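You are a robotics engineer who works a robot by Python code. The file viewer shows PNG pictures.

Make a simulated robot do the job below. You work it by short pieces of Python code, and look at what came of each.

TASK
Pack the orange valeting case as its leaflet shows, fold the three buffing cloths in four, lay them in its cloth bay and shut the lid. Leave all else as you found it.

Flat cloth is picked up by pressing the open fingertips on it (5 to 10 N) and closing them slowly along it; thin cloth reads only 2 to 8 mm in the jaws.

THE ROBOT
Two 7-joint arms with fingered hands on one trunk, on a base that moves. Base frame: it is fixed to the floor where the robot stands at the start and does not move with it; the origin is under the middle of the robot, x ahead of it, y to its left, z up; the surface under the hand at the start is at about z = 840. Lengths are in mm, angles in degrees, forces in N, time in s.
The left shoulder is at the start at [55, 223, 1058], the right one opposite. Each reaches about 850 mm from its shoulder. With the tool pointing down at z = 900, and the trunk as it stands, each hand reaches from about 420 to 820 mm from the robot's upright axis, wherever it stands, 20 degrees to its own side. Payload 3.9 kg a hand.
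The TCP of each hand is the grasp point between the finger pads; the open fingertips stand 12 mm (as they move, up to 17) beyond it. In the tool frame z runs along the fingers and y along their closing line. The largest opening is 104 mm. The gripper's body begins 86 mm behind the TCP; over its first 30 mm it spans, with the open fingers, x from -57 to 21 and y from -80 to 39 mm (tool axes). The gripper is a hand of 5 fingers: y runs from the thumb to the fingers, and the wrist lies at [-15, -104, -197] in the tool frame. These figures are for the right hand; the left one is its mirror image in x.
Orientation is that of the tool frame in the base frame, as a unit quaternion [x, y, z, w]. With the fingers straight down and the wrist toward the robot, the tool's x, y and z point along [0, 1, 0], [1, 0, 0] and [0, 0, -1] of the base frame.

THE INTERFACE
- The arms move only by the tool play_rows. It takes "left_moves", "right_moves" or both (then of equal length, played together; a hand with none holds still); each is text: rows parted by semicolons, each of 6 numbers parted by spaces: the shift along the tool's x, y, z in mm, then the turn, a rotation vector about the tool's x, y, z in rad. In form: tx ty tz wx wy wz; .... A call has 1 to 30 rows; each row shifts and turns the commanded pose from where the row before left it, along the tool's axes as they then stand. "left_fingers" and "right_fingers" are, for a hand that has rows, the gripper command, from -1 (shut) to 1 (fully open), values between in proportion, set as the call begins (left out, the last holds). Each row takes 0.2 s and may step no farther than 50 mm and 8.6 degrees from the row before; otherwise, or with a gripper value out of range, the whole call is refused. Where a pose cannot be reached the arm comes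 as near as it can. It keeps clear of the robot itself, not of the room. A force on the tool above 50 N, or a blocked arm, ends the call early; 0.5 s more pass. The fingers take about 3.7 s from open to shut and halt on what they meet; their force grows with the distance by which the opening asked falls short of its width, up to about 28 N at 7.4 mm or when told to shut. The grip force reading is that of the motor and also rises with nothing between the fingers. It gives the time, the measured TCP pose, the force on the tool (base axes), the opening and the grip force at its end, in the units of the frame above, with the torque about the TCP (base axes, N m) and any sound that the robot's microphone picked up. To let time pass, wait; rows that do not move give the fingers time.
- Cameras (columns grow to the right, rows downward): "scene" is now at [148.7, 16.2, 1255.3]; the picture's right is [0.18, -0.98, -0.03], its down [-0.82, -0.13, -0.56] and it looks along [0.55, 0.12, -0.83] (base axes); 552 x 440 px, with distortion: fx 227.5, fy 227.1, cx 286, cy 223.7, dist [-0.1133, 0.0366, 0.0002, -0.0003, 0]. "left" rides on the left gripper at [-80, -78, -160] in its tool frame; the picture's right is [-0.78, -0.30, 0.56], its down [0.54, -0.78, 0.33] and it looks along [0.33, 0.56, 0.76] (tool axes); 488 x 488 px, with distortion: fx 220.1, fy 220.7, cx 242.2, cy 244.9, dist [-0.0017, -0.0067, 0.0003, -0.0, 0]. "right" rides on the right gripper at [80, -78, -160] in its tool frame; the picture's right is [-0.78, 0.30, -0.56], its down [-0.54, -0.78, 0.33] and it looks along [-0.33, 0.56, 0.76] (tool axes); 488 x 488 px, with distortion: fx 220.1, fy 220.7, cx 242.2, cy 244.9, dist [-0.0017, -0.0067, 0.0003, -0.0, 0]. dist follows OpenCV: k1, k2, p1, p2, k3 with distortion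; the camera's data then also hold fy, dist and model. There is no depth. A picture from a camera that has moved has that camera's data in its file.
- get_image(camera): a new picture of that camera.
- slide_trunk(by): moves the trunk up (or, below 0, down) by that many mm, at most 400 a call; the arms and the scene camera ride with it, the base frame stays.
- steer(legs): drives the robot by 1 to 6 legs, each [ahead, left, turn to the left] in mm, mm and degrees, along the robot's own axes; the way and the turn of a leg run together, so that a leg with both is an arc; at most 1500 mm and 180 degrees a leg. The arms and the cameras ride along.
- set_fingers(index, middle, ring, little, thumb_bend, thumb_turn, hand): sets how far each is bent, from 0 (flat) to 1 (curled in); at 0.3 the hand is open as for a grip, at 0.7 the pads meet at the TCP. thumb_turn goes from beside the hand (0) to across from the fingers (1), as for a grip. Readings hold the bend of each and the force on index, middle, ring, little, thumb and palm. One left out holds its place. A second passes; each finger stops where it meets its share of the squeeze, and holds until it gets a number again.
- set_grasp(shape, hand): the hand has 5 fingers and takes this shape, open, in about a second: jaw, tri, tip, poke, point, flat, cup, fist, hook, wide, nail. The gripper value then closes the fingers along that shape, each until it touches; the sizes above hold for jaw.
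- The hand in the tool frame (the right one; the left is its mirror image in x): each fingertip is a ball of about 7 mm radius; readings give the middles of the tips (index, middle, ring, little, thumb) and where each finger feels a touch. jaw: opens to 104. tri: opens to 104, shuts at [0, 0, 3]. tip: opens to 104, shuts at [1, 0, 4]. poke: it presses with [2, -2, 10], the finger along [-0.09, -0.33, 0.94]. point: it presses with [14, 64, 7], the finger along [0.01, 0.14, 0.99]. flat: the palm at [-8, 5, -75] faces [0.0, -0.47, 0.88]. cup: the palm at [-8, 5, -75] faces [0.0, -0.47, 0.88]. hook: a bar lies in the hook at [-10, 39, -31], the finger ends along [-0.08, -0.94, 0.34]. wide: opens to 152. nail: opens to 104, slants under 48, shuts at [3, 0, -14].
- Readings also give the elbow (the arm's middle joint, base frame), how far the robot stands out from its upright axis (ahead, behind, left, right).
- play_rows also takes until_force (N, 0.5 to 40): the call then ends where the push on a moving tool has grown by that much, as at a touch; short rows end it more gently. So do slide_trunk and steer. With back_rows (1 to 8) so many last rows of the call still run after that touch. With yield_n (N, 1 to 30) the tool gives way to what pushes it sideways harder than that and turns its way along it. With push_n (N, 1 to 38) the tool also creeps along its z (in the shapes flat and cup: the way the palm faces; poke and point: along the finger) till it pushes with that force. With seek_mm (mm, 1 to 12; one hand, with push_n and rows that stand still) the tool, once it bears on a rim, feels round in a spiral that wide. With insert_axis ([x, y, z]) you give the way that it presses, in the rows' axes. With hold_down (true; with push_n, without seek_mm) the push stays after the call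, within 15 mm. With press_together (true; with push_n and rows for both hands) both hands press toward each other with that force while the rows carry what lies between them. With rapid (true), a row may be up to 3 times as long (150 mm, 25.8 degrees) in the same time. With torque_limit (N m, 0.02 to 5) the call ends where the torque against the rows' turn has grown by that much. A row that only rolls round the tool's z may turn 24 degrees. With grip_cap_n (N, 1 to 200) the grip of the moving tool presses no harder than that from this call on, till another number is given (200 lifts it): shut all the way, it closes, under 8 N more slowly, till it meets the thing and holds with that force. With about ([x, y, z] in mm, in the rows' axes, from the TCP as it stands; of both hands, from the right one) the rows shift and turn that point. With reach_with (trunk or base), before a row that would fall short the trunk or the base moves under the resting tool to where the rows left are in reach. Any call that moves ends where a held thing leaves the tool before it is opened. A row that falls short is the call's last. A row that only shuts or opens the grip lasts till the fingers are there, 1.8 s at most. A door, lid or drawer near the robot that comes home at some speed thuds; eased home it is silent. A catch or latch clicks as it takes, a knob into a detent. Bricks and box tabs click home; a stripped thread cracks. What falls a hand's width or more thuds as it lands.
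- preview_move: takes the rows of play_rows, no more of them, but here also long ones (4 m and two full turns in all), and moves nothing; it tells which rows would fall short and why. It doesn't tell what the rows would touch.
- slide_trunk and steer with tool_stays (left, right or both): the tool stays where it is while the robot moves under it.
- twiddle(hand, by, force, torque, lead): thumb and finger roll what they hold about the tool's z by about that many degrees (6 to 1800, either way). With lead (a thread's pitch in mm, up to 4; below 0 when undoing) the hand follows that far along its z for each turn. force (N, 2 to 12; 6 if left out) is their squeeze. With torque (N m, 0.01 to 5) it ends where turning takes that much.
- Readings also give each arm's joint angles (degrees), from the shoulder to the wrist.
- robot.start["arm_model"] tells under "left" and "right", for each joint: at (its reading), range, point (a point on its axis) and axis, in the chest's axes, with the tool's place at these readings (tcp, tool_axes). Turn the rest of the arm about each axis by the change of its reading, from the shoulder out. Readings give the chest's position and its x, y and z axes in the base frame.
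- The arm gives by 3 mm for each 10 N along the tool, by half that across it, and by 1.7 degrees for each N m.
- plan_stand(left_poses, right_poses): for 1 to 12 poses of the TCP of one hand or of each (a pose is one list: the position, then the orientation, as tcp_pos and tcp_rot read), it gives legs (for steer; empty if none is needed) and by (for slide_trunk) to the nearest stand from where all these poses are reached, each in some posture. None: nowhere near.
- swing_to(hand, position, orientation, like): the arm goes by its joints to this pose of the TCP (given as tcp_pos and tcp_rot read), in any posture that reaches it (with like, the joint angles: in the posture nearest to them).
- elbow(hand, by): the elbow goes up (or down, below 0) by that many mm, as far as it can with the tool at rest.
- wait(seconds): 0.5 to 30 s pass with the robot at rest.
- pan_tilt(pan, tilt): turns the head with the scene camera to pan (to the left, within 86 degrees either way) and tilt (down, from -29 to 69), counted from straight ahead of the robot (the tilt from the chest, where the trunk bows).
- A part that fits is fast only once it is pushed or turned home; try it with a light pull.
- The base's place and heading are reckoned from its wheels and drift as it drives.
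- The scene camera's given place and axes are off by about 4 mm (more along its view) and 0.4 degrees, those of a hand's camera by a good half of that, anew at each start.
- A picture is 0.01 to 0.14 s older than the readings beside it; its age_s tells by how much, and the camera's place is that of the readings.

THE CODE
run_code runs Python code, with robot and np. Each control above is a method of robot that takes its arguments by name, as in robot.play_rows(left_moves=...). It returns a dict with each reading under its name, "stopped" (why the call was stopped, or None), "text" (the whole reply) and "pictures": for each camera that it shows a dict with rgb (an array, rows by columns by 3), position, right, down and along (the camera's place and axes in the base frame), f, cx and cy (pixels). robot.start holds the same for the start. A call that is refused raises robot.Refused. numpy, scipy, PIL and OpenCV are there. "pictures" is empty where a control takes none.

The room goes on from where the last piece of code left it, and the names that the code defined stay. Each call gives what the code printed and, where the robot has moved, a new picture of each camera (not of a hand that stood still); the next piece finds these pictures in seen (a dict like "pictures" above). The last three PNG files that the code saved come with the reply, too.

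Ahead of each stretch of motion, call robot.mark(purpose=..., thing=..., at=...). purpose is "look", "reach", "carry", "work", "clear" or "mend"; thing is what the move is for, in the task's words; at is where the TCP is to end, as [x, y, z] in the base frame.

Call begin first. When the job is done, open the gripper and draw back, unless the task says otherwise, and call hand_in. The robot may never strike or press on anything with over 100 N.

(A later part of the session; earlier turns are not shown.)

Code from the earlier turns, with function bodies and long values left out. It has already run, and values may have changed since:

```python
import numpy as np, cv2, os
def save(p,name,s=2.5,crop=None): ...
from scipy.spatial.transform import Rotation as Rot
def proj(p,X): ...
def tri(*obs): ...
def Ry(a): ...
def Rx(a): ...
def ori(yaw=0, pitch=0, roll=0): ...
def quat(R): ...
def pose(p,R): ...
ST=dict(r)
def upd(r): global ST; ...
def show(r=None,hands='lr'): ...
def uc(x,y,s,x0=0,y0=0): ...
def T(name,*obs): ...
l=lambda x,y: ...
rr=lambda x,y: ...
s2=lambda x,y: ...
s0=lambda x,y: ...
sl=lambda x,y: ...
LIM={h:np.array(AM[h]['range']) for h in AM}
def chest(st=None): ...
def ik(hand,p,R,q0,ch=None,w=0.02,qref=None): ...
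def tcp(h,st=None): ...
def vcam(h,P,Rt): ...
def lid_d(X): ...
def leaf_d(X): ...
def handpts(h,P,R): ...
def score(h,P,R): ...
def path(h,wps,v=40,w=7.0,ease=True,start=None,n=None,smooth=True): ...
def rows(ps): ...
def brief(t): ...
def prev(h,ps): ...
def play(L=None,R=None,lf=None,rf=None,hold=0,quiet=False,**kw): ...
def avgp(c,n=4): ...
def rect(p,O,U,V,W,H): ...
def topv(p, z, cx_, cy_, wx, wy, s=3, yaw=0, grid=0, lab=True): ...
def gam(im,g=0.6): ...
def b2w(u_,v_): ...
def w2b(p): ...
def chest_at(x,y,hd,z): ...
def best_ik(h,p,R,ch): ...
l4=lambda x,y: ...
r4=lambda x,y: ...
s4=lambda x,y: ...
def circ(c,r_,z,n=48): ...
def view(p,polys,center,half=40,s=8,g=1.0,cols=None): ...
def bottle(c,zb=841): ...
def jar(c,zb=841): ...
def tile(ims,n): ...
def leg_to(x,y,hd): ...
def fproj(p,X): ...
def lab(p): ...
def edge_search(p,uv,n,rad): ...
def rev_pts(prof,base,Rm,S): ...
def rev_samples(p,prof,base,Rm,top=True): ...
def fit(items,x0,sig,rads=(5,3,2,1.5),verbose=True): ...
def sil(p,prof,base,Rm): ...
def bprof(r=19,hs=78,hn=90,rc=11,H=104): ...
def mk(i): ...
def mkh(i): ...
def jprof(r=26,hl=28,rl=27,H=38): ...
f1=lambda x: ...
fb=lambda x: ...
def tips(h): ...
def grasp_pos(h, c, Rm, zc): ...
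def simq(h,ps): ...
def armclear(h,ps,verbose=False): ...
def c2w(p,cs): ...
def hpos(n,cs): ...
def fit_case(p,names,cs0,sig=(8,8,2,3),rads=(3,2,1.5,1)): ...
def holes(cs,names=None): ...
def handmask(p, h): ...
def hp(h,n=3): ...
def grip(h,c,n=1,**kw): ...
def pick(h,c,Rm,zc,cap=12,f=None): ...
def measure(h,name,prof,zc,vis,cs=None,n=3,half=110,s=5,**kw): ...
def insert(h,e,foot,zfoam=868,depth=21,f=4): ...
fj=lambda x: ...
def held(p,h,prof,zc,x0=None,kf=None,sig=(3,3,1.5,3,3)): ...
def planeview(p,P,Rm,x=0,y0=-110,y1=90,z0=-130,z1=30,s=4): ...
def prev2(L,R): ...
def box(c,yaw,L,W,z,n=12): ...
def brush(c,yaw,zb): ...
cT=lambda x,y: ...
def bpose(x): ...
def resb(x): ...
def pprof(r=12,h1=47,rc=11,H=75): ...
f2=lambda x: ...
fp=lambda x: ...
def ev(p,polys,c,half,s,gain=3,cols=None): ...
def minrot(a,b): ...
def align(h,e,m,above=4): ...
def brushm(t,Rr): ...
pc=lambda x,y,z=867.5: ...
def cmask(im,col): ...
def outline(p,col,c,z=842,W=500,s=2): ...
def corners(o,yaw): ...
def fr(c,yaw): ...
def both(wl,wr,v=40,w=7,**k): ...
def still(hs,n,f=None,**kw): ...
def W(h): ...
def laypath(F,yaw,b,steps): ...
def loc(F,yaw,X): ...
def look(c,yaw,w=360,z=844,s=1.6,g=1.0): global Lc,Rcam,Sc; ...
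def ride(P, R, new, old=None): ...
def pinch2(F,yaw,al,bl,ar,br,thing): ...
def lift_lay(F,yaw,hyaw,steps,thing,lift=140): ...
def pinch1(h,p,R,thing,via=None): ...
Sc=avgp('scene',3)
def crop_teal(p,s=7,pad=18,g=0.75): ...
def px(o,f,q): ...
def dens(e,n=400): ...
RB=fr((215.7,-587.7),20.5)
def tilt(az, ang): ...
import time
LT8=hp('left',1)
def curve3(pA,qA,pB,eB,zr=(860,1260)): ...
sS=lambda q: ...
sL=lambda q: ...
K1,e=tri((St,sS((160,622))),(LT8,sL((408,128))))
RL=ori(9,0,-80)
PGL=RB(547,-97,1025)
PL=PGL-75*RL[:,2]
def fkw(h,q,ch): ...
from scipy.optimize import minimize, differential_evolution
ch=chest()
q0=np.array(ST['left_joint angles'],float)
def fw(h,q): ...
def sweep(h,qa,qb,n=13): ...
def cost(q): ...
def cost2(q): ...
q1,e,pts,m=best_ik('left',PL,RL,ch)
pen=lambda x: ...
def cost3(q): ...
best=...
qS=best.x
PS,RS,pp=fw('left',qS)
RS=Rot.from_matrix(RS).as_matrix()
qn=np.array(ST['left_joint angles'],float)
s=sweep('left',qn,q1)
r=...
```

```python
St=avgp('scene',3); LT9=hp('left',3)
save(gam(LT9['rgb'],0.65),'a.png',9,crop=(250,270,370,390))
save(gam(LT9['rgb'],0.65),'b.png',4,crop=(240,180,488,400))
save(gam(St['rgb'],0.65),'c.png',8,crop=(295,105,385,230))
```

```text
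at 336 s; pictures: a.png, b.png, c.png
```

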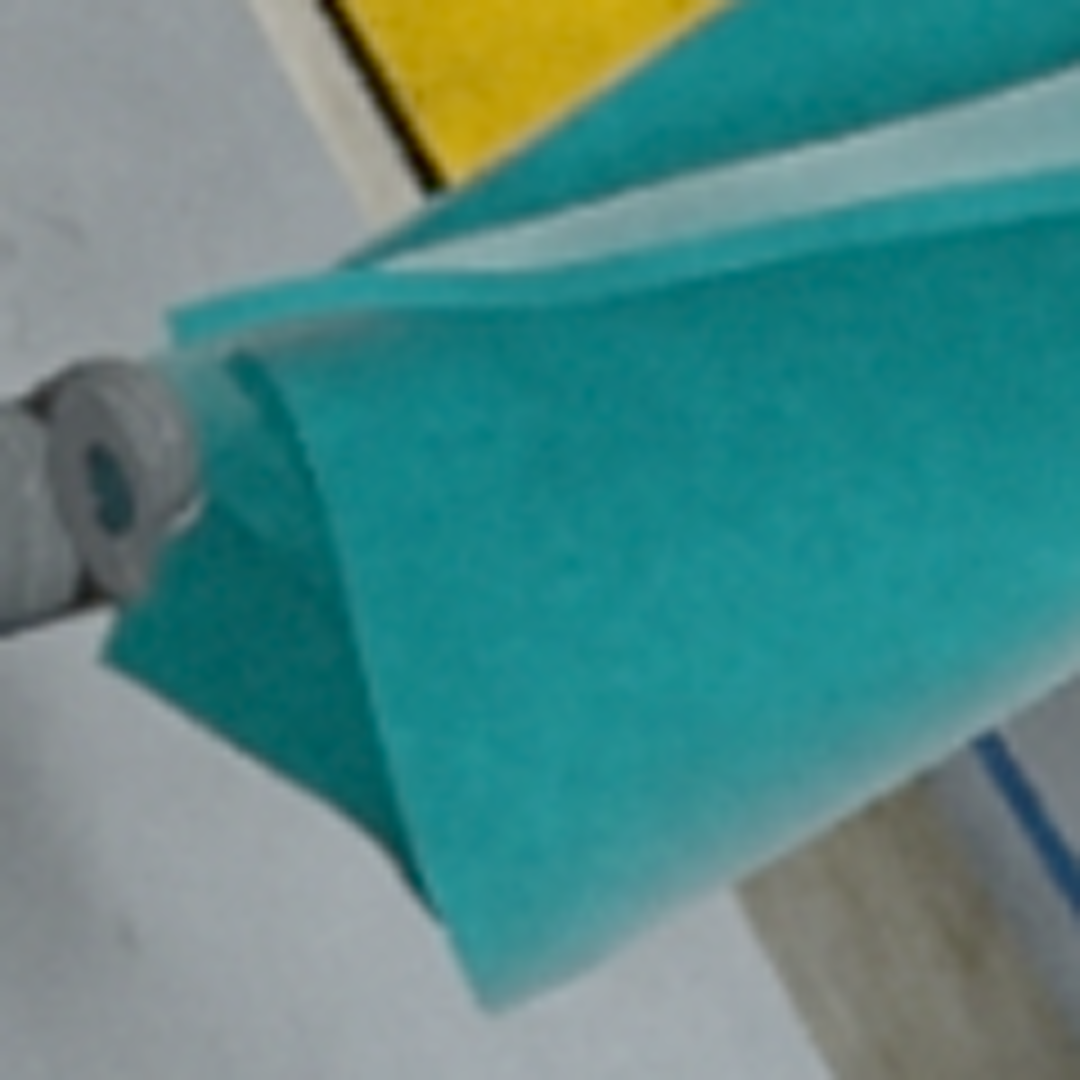

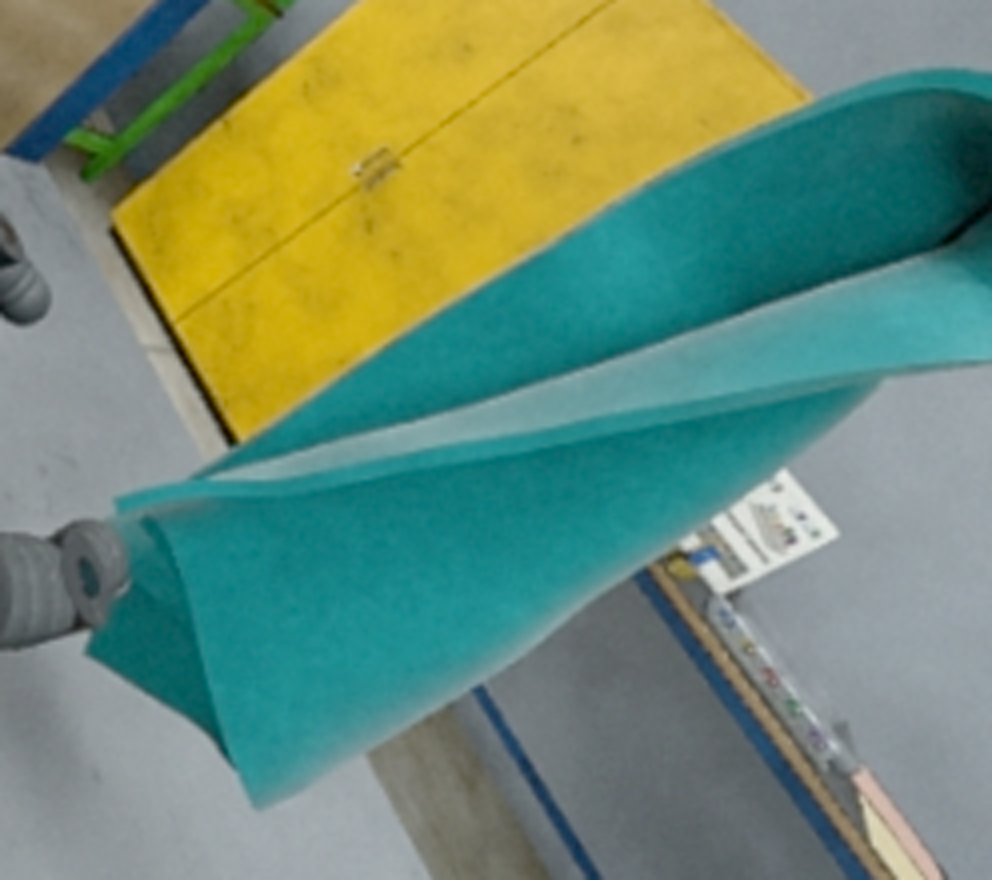

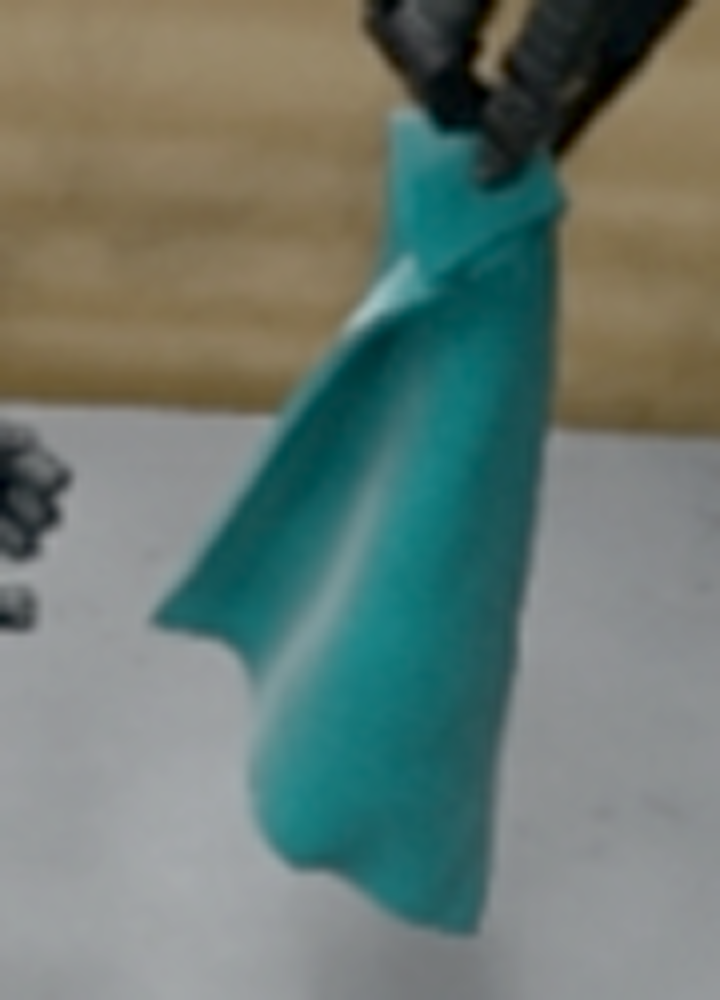

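```python
sA=lambda q:px((250,270),9,q); sB=lambda q:px((240,180),4,q)
K1,e=tri((St,sS((154,620))),(LT9,sA((172,330)))); print(K1,e,loc(RB,20.5,K1),np.linalg.norm(K1-W('right')))
print(tri((LT8,sL((408,128))),(LT9,sA((172,330)))))
eB=[sA(q) for q in [(172,330),(330,292),(420,285),(550,290),(700,255),(900,208),(1080,185)]]+[sB((880,375)),sB((990,360))]
E=curve3(St,[sS(q) for q in [(180,588),(203,552),(228,508),(270,440),(310,380)]],LT9,eB)
for x in E: print('edge',loc(RB,20.5,x[:3]).round(1),x[3].round(2))
E=curve3(St,[sS(q) for q in [(190,630),(215,636),(238,648),(252,672),(254,720)]],LT9,[sA(q) for q in [(178,345),(225,345),(262,365),(310,445),(350,600),(400,820),(490,1015)]])
for x in E: print('bottom',loc(RB,20.5,x[:3]).round(1),x[3].round(2))
print(np.array([loc(RB,20.5,x) for x in tips('left')]).round(0))
# scene-camera check on the left thumb tip
print(proj(St,tips('left')[4]),sS((22,610)))
```

```text
[ 750.06385155 -465.58130196 1016.24452994] [0.28, 0.76] [ 543.29062813  -72.75297686 1016.24452994] 226.13757696491083
(array([ 746.94769206, -459.57520452, 1019.97836581]), [1.56, 1.01])
edge [ 539.   -79.3 1033.5] 0.23
edge [ 526.9  -82.9 1059.3] 0.22
edge [ 520.3  -87.4 1082.5] 0.23
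edge [ 508.8  -94.2 1116.7] 0.26
edge [ 499.7 -100.4 1143.9] 0.2
bottom [ 534.   -83.7 1019.3] 0.08
bottom [ 536.8  -93.1 1013.9] 0.12
bottom [ 536.2 -101.6 1009.1] 0.1
bottom [ 526.6 -105.7 1006.8] 0.19
bottom [ 508.4 -105.  1001.9] 0.1
[[ 590.  -36. 1042.]
 [ 592.  -33. 1026.]
 [ 594.  -27. 1011.]
 [ 599.  -12.  997.]
 [ 531.  -22. 1038.]]
[[295.80040543 178.76676965]] [297.3125 180.8125]
at 336 s; pictures: none, as the robot has not moved
```

```python
PGL=RB(537.5,-88,1032)
robot.mark(purpose='reach',thing='teal buffing cloth',at=PGL.round().tolist())
pl=path('left',[(PGL-38*RL[:,2],RL),(PGL,RL)],v=16)
r=play(L=pl,lf=-0.3,quiet=True)
LT10=hp('left',1)
robot.mark(purpose='work',thing='teal buffing cloth',at=PGL.round().tolist())
save(gam(LT10['rgb'],0.65),'a.png',5,crop=(170,200,370,400))
save(gam(avgp('scene',1)['rgb'],0.65),'b.png',8,crop=(275,105,385,230))
print(loc(RB,20.5,W('left')))
```

```text
[ 536.89440611  -86.82267383 1032.3       ]
at 338 s; pictures: scene, left, a.png, b.png
```

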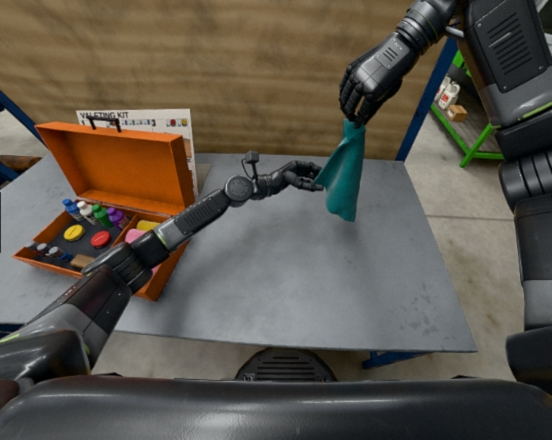

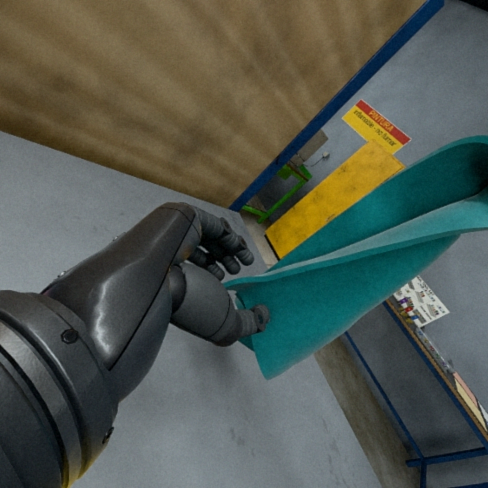

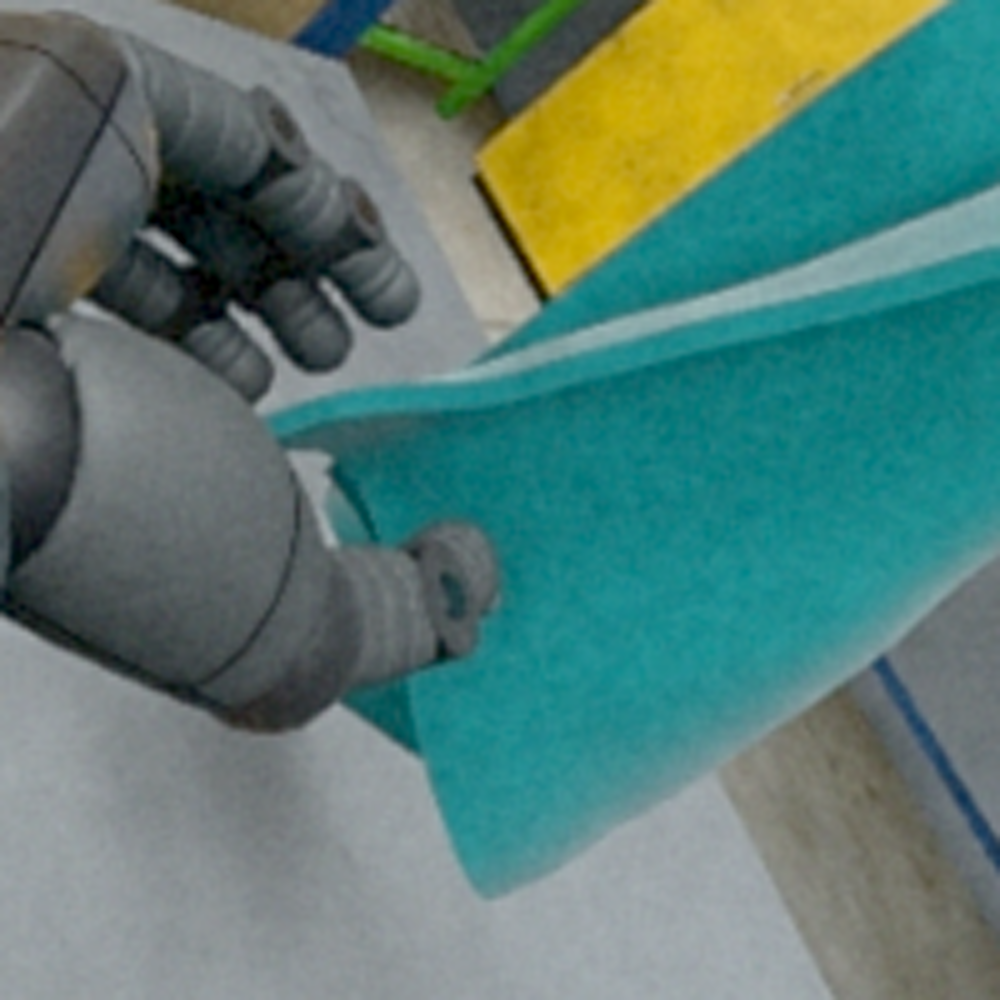

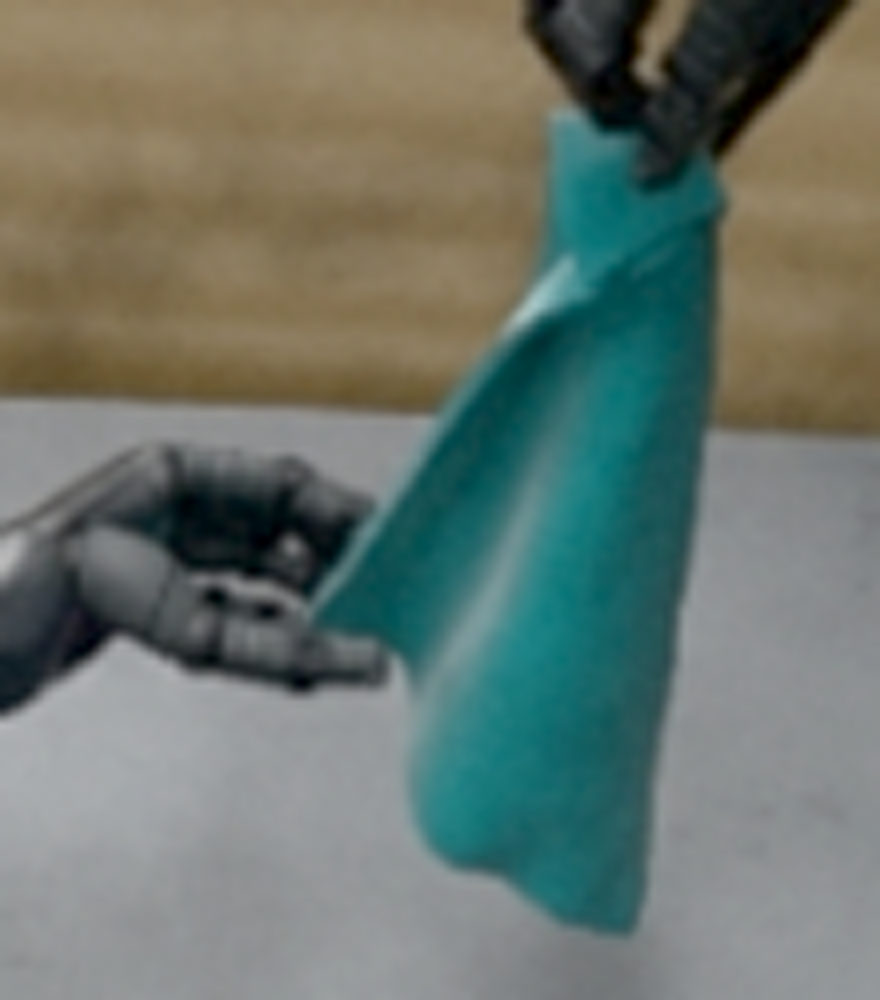

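```python
pl=path('left',[(RB(537,-91,1034),RL)],v=3,ease=False)
r=play(L=pl,lf=-1,hold=7,grip_cap_n=20); print(r['left_fingertips'])
LT11=hp('left',1); St=avgp('scene',1)
save(gam(LT11['rgb'],0.65),'a.png',5,crop=(170,200,370,400))
save(gam(St['rgb'],0.65),'b.png',8,crop=(275,105,385,230))
print(np.linalg.norm(W('left')-W('right')), loc(RB,20.5,W('left')), loc(RB,20.5,W('right')))
```

```text
stopped None clock 340.6 base [215.7, -587.7, 20.5] chest [192.7, -592.7, 1237.0] trunk [-352.0, 40.0]
left [750.7, -484.5, 1034.0] [0.499, 0.582, -0.418, 0.487] F [-0.4, 0.4, -0.3] gap 0.0 grip 6.9 ff [0.0, 0.0, 0.0, 0.1, 0.1, 0.1] q [50.2, 22.5, -60.1, 81.3, 106.2, -20.9, 29.0] el [339.0, -183.0, 1045.0]
  > left_mean force: [-0.41, 0.44, -0.39]
  > right_mean force: [-0.03, 0.34, -0.31]
  > left joints allow a turn about the tool's z of: [70.0, 0.0]
[[-6.7, 4.0, 4.0], [12.1, 2.8, 5.2], [28.1, -0.8, 0.1], [42.8, 0.1, -13.0], [0.1, -12.9, 3.5]]
203.71669052878306 [ 537.26102299  -90.69637904 1034.        ] [ 490.36695169 -131.02783174 1228.1       ]
at 341 s; pictures: scene, left, a.png, b.png
```

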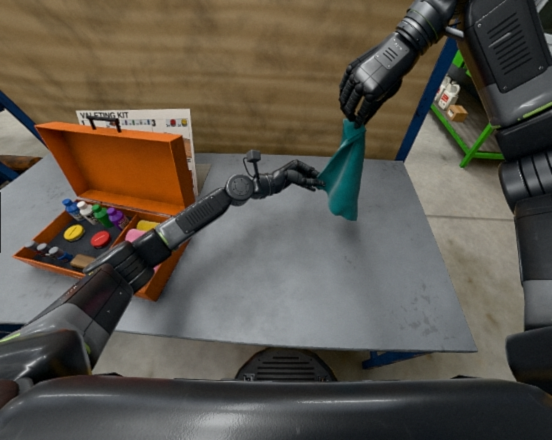

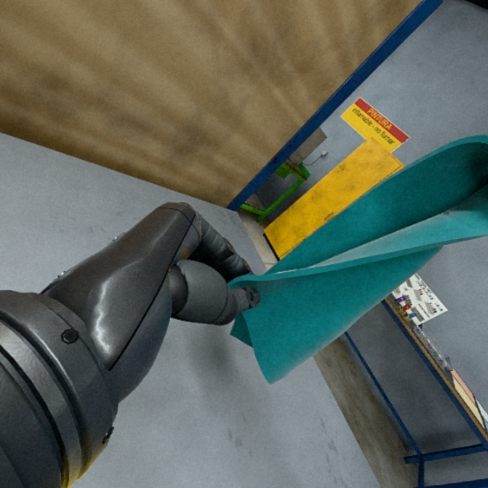

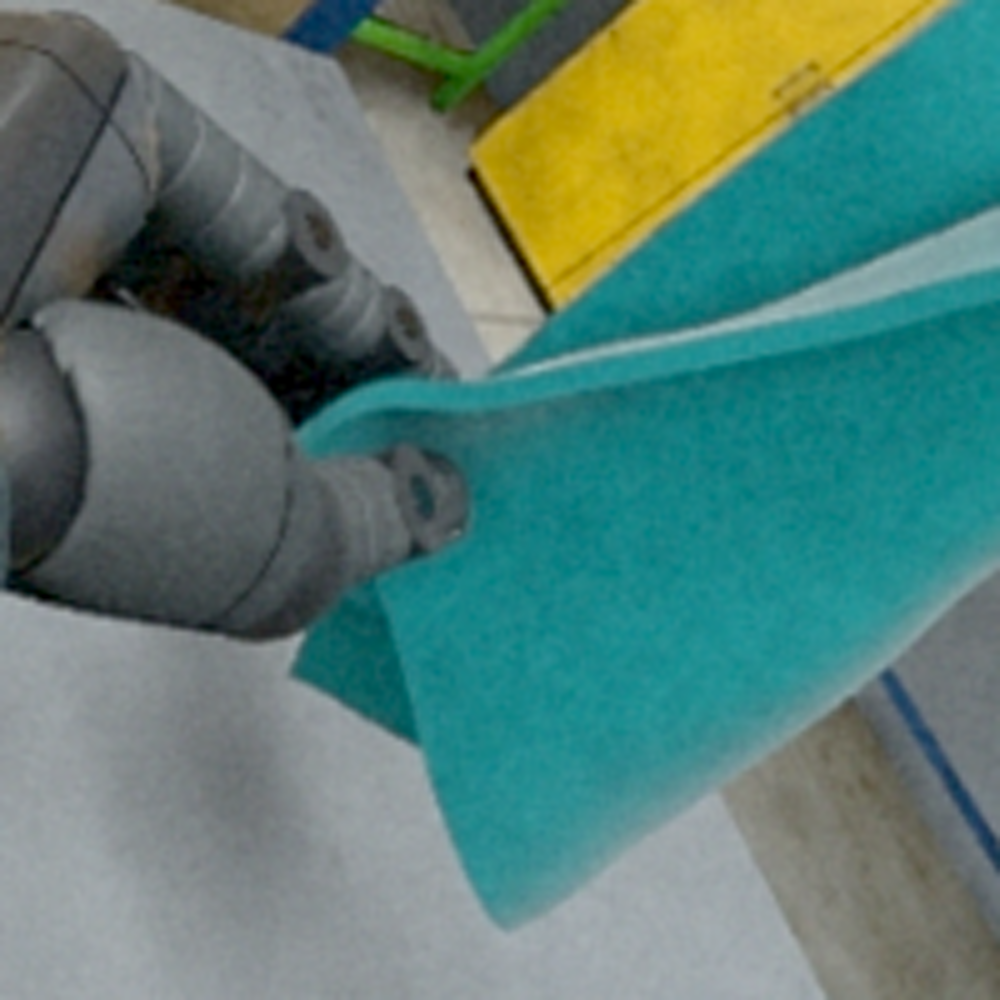

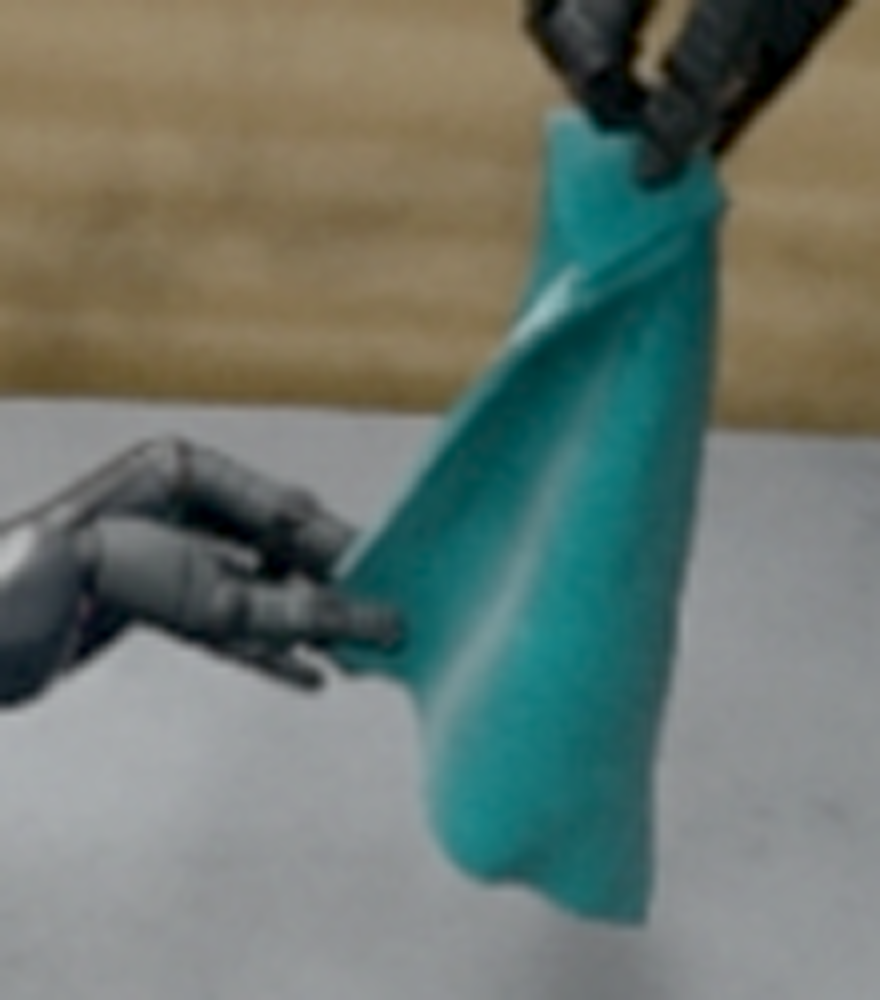

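```python
from scipy.spatial.transform import Slerp
l0,r0=loc(RB,20.5,W('left')),loc(RB,20.5,W('right')); m0=(l0+r0)/2; d0=(l0-r0)/np.linalg.norm(l0-r0)
m1=np.array([470,10,1142.]); d1=np.array([0,1.,0]); ang=np.arccos(d0@d1)
RLf=ori(20.5,10,-10); RRf=ori(24,10,35)
sl=Slerp([0,1],Rot.from_matrix([tcp('left')[1],RLf])); sr=Slerp([0,1],Rot.from_matrix([tcp('right')[1],RRf]))
print(np.degrees((Rot.from_matrix(RRf)*Rot.from_matrix(tcp('right')[1]).inv()).as_rotvec()))
N=22; sp=np.ones(N); sp[0]=.4; sp[1]=.8; sp[-1]=.25; sp[-2]=.5; sp[-3]=.75; tt=np.r_[0,np.cumsum(sp)]/sp.sum()
pl=[];pr=[]
for t in tt:
    d=(np.sin((1-t)*ang)*d0+np.sin(t*ang)*d1)/np.sin(ang); m=m0+(m1-m0)*t+[0,0,15*np.sin(np.pi*t)]; h=101.9-4*np.sin(np.pi*t)
    pl.append((RB(*(m+h*d)),sl(t).as_matrix())); pr.append((RB(*(m-h*d)),sr(t).as_matrix()))
t=prev2(pl,pr); print(t)
if t.startswith('every'):
    robot.mark(purpose='work',thing='teal buffing cloth',at=pl[-1][0].round().tolist())
    r=play(L=pl,R=pr); print(r['left_fingertips'],r['right_fingertips'])
    time.sleep(1.5)
    St=avgp('scene',1); LT12=hp('left',1); RT12=hp('right',1)
    save(gam(St['rgb'],0.7),'a.png',4.5,crop=(170,90,400,310))
    save(gam(np.hstack([LT12['rgb'],RT12['rgb']]),0.7),'b.png',1.8)
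```

```text
[  20.4554195    64.40236143 -110.62299183]
every row is in reach
stopped None clock 346.8 base [215.7, -587.7, 20.5] chest [191.5, -592.9, 1237.7] trunk [-352.0, 40.0]
left [616.4, -318.9, 1141.7] [0.57, 0.812, 0.02, 0.122] F [-0.5, -0.8, -0.3] gap 0.0 grip 20.2 ff [0.0, 0.0, 0.1, 0.0, 0.0, 0.0] q [93.3, 45.8, -77.9, 123.7, 55.4, -81.6, 81.0] el [299.0, -78.0, 1255.0]
right [688.1, -509.4, 1142.0] [0.492, 0.814, 0.233, -0.205] F [-0.3, 1.3, 0.0] gap 0.0 grip 20.6 ff [0.0, 0.0, 0.0, 0.1, 0.1, 0.0] q [68.4, 54.0, -55.9, 123.2, 60.2, -59.1, 72.8] el [578.0, -959.0, 1171.0]
  > left joints allow a turn about the tool's z of: [230.0, -130.0]
  > right joints allow a turn about the tool's z of: [120.0, -220.0]
[[-2.1, 3.1, 3.8], [13.9, 3.0, 4.8], [28.1, -0.8, 0.1], [42.8, 0.1, -13.0], [1.9, -8.7, 4.4]] [[4.9, 2.1, 4.0], [-10.5, -1.7, 3.8], [-26.1, 0.5, 0.4], [-42.3, 2.2, -11.9], [0.9, -13.0, 1.8]]
at 348 s; pictures: scene, right, left, a.png, b.png
```

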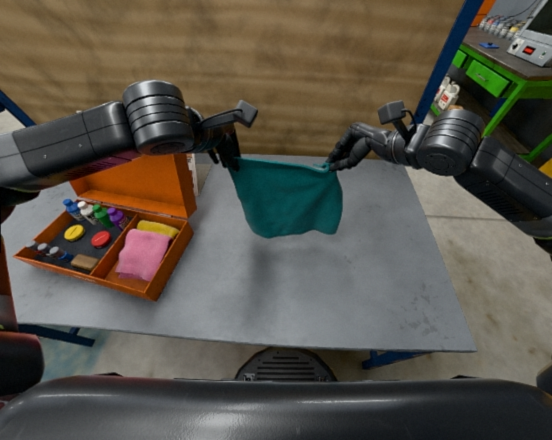

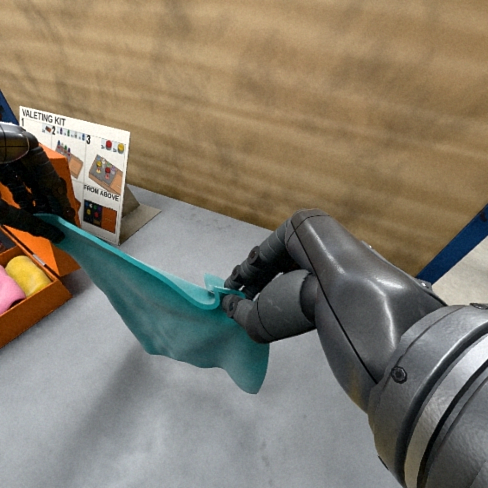

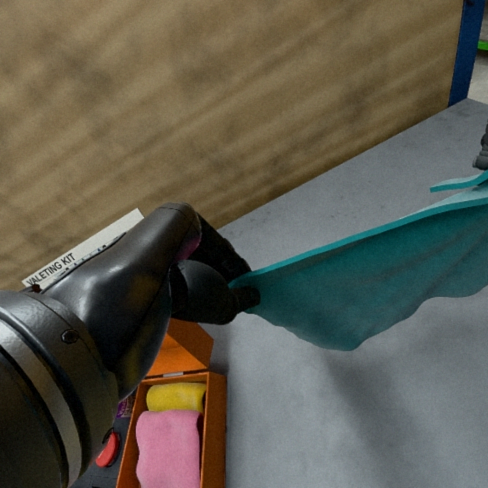

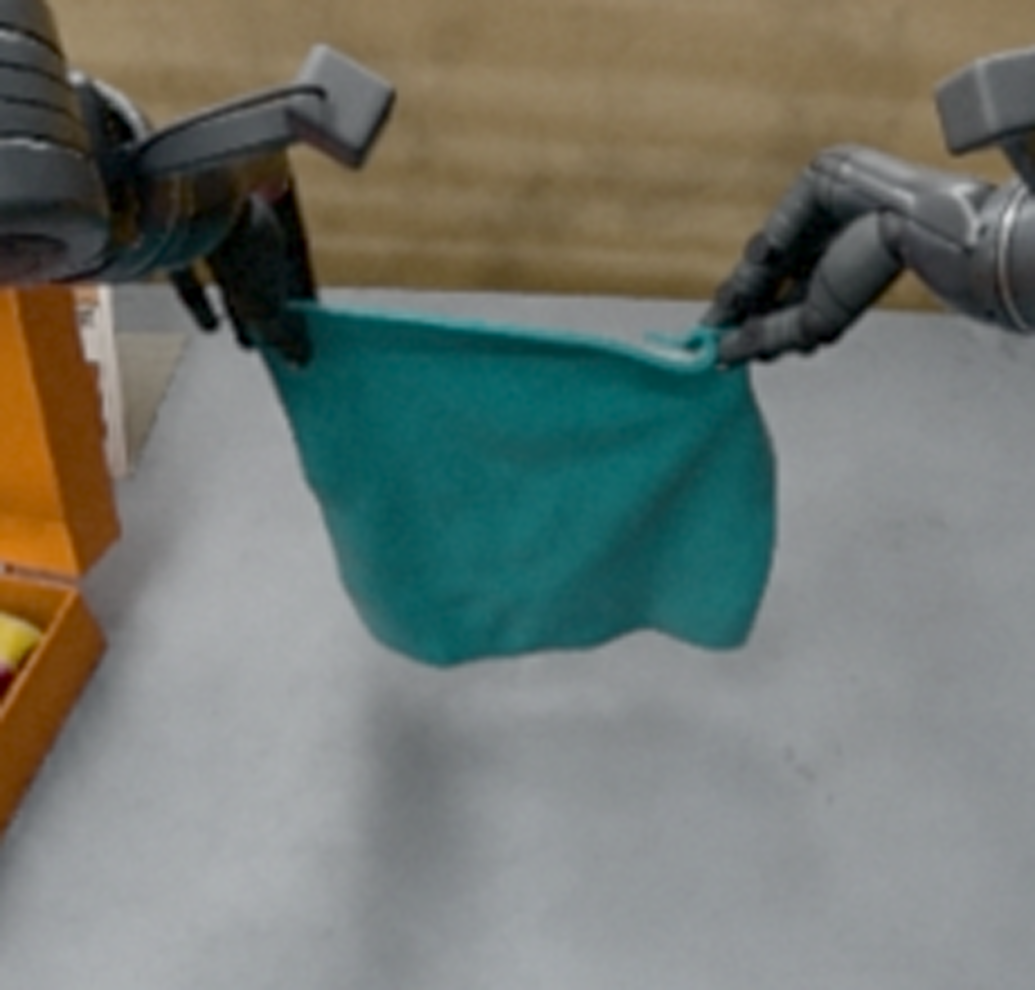

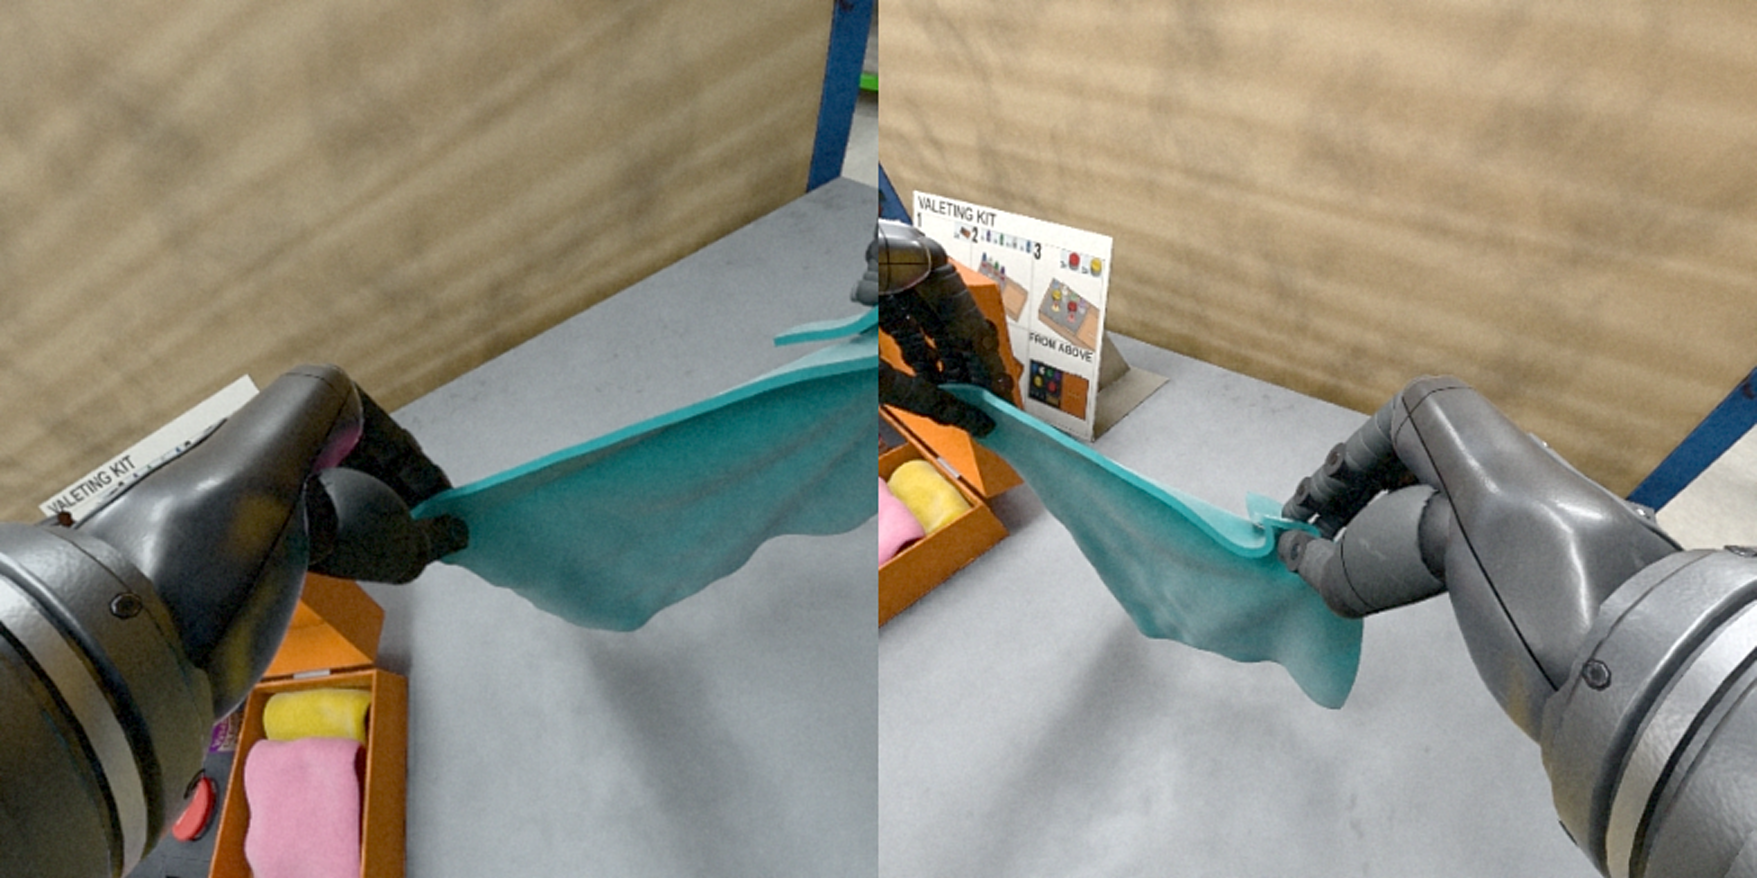

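```python
St=avgp('scene',2); LT12=hp('left',2); RT12=hp('right',2)
sS=lambda q:px((170,90),4.5,q); sH=lambda q:px((0,0),1.8,q)
for nm,ob in (('BL',[(St,sS((445,665))),(LT12,sH((632,630))),(RT12,sH((1143-878,636)))]),('BR',[(St,sS((738,648))),(RT12,sH((1338-878,708)))]),('notch',[(St,sS((652,630))),(LT12,sH((785,536))),(RT12,sH((1278-878,662)))])):
    X,e=tri(*ob); print(nm,loc(RB,20.5,X).round(0),e)
# the cloth seen on its own hanging plane
def plane(p,a=475,s=2.4):
    O=RB(a,200,1200); return rect(p,O,RB(a,-220,1200)-O,np.array([0,0,-380.]),int(420*s),int(380*s)).copy()
ims=[plane(p,s=1.4) for p in (St,LT12,RT12)]
for im in ims:
    for b in range(200,-221,-40):
        for z in range(1200,819,-40): cv2.drawMarker(im,(int((200-b)*1.4),int((1200-z)*1.4)),(255,255,0),cv2.MARKER_CROSS,5,1)
        cv2.putText(im,str(b),(int((200-b)*1.4)-10,12),0,0.4,(255,255,255),1)
    for z in range(1200,819,-40): cv2.putText(im,str(z),(0,int((1200-z)*1.4)+4),0,0.4,(255,255,255),1)
save(gam(np.hstack(ims),0.7),'a.png',1)
save(gam(RT12['rgb'],0.7),'b.png',4.5,crop=(30,190,290,410))
```

```text
BL [448.  58. 884.] [0.86, 1.73, 0.78]
BR [ 462. -139.  884.] [0.21, 0.44]
notch [468. -79. 902.] [1.03, 1.76, 2.79]
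at 348 s; pictures: a.png, b.png
```

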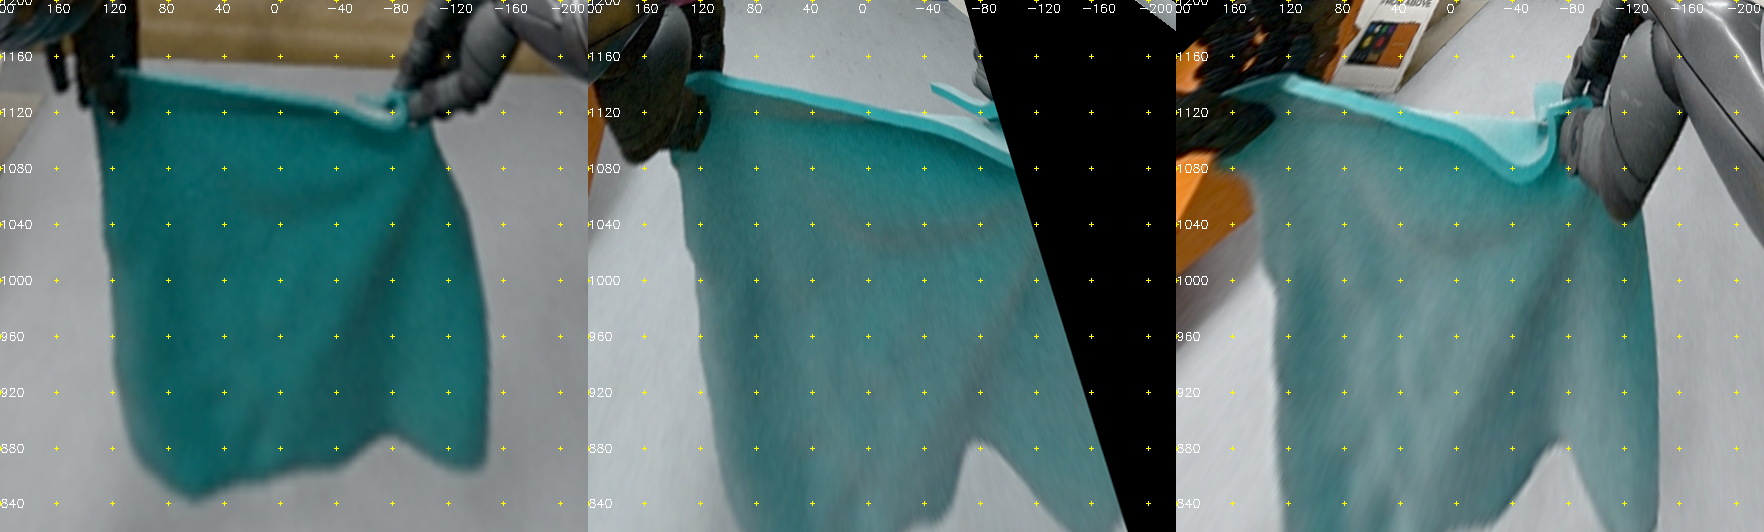

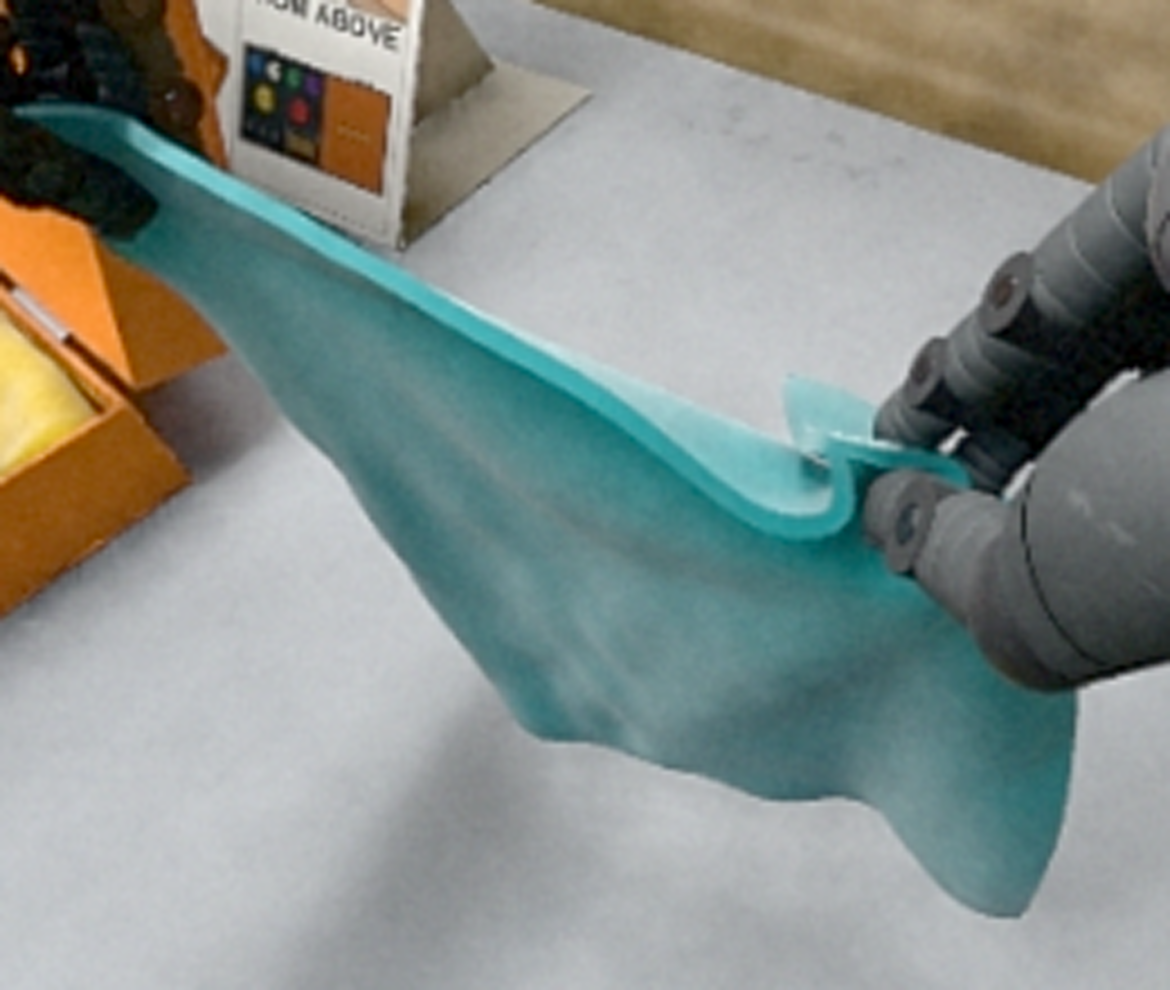

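```python
bl,br=116,-97
steps=[(472,1108,8),(500,1078,3),(560,1028,-3),(620,985,-6),(665,960,-6)]
wl=[(RB(a,bl,z),ori(20.5,p,-8)) for a,z,p in steps]; wr=[(RB(a,br,z-3),ori(24,p,40)) for a,z,p in steps]
pl,pr=both(wl,wr,v=17); t=prev2(pl,pr); print(t,len(pl))
if t.startswith('every'):
    robot.mark(purpose='work',thing='teal buffing cloth',at=wl[-1][0].round().tolist())
    r=play(L=pl,R=pr); print(r['left_fingertips'],r['right_fingertips'])
    look(RB(560,-10,0),20.5,w=360,z=843,s=1.6,g=0.75)
    save(gam(Sc['rgb'],0.7),'b.png',4.5,crop=(170,90,400,310))
```

```text
every row is in reach 20
stopped None clock 352.4 base [215.7, -587.7, 20.5] chest [193.6, -592.0, 1236.6] trunk [-352.0, 40.0]
left [798.2, -246.9, 959.6] [0.566, 0.82, -0.083, 0.026] F [0.2, -3.2, -0.2] gap 0.0 grip 19.7 ff [0.0, 0.0, 0.1, 0.0, 0.1, 0.0] q [80.5, 20.2, -84.1, 57.0, 66.0, -58.3, 44.1] el [407.0, -173.1, 1185.0]
right [871.6, -444.5, 956.1] [0.526, 0.776, 0.147, -0.314] F [-1.2, 3.6, 0.4] gap 0.0 grip 19.5 ff [0.0, 0.1, 0.0, 0.0, 0.1, 0.0] q [65.3, 24.6, -60.1, 53.5, 85.3, -47.9, 25.5] el [611.0, -803.0, 1116.0]
  > left joints allow a turn about the tool's z of: [50.0, -50.0]
  > right joints allow a turn about the tool's z of: [60.0, -40.0]
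[[-2.0, 5.2, 4.2], [13.9, 3.0, 4.8], [28.1, -0.8, 0.1], [42.8, 0.1, -13.0], [0.7, -8.3, 3.8]] [[4.9, 2.1, 4.0], [-10.5, -1.7, 3.8], [-26.1, 0.5, 0.4], [-42.3, 2.2, -11.9], [0.9, -13.0, 1.8]]
at 353 s; pictures: scene, right, left, a.png, b.png
```

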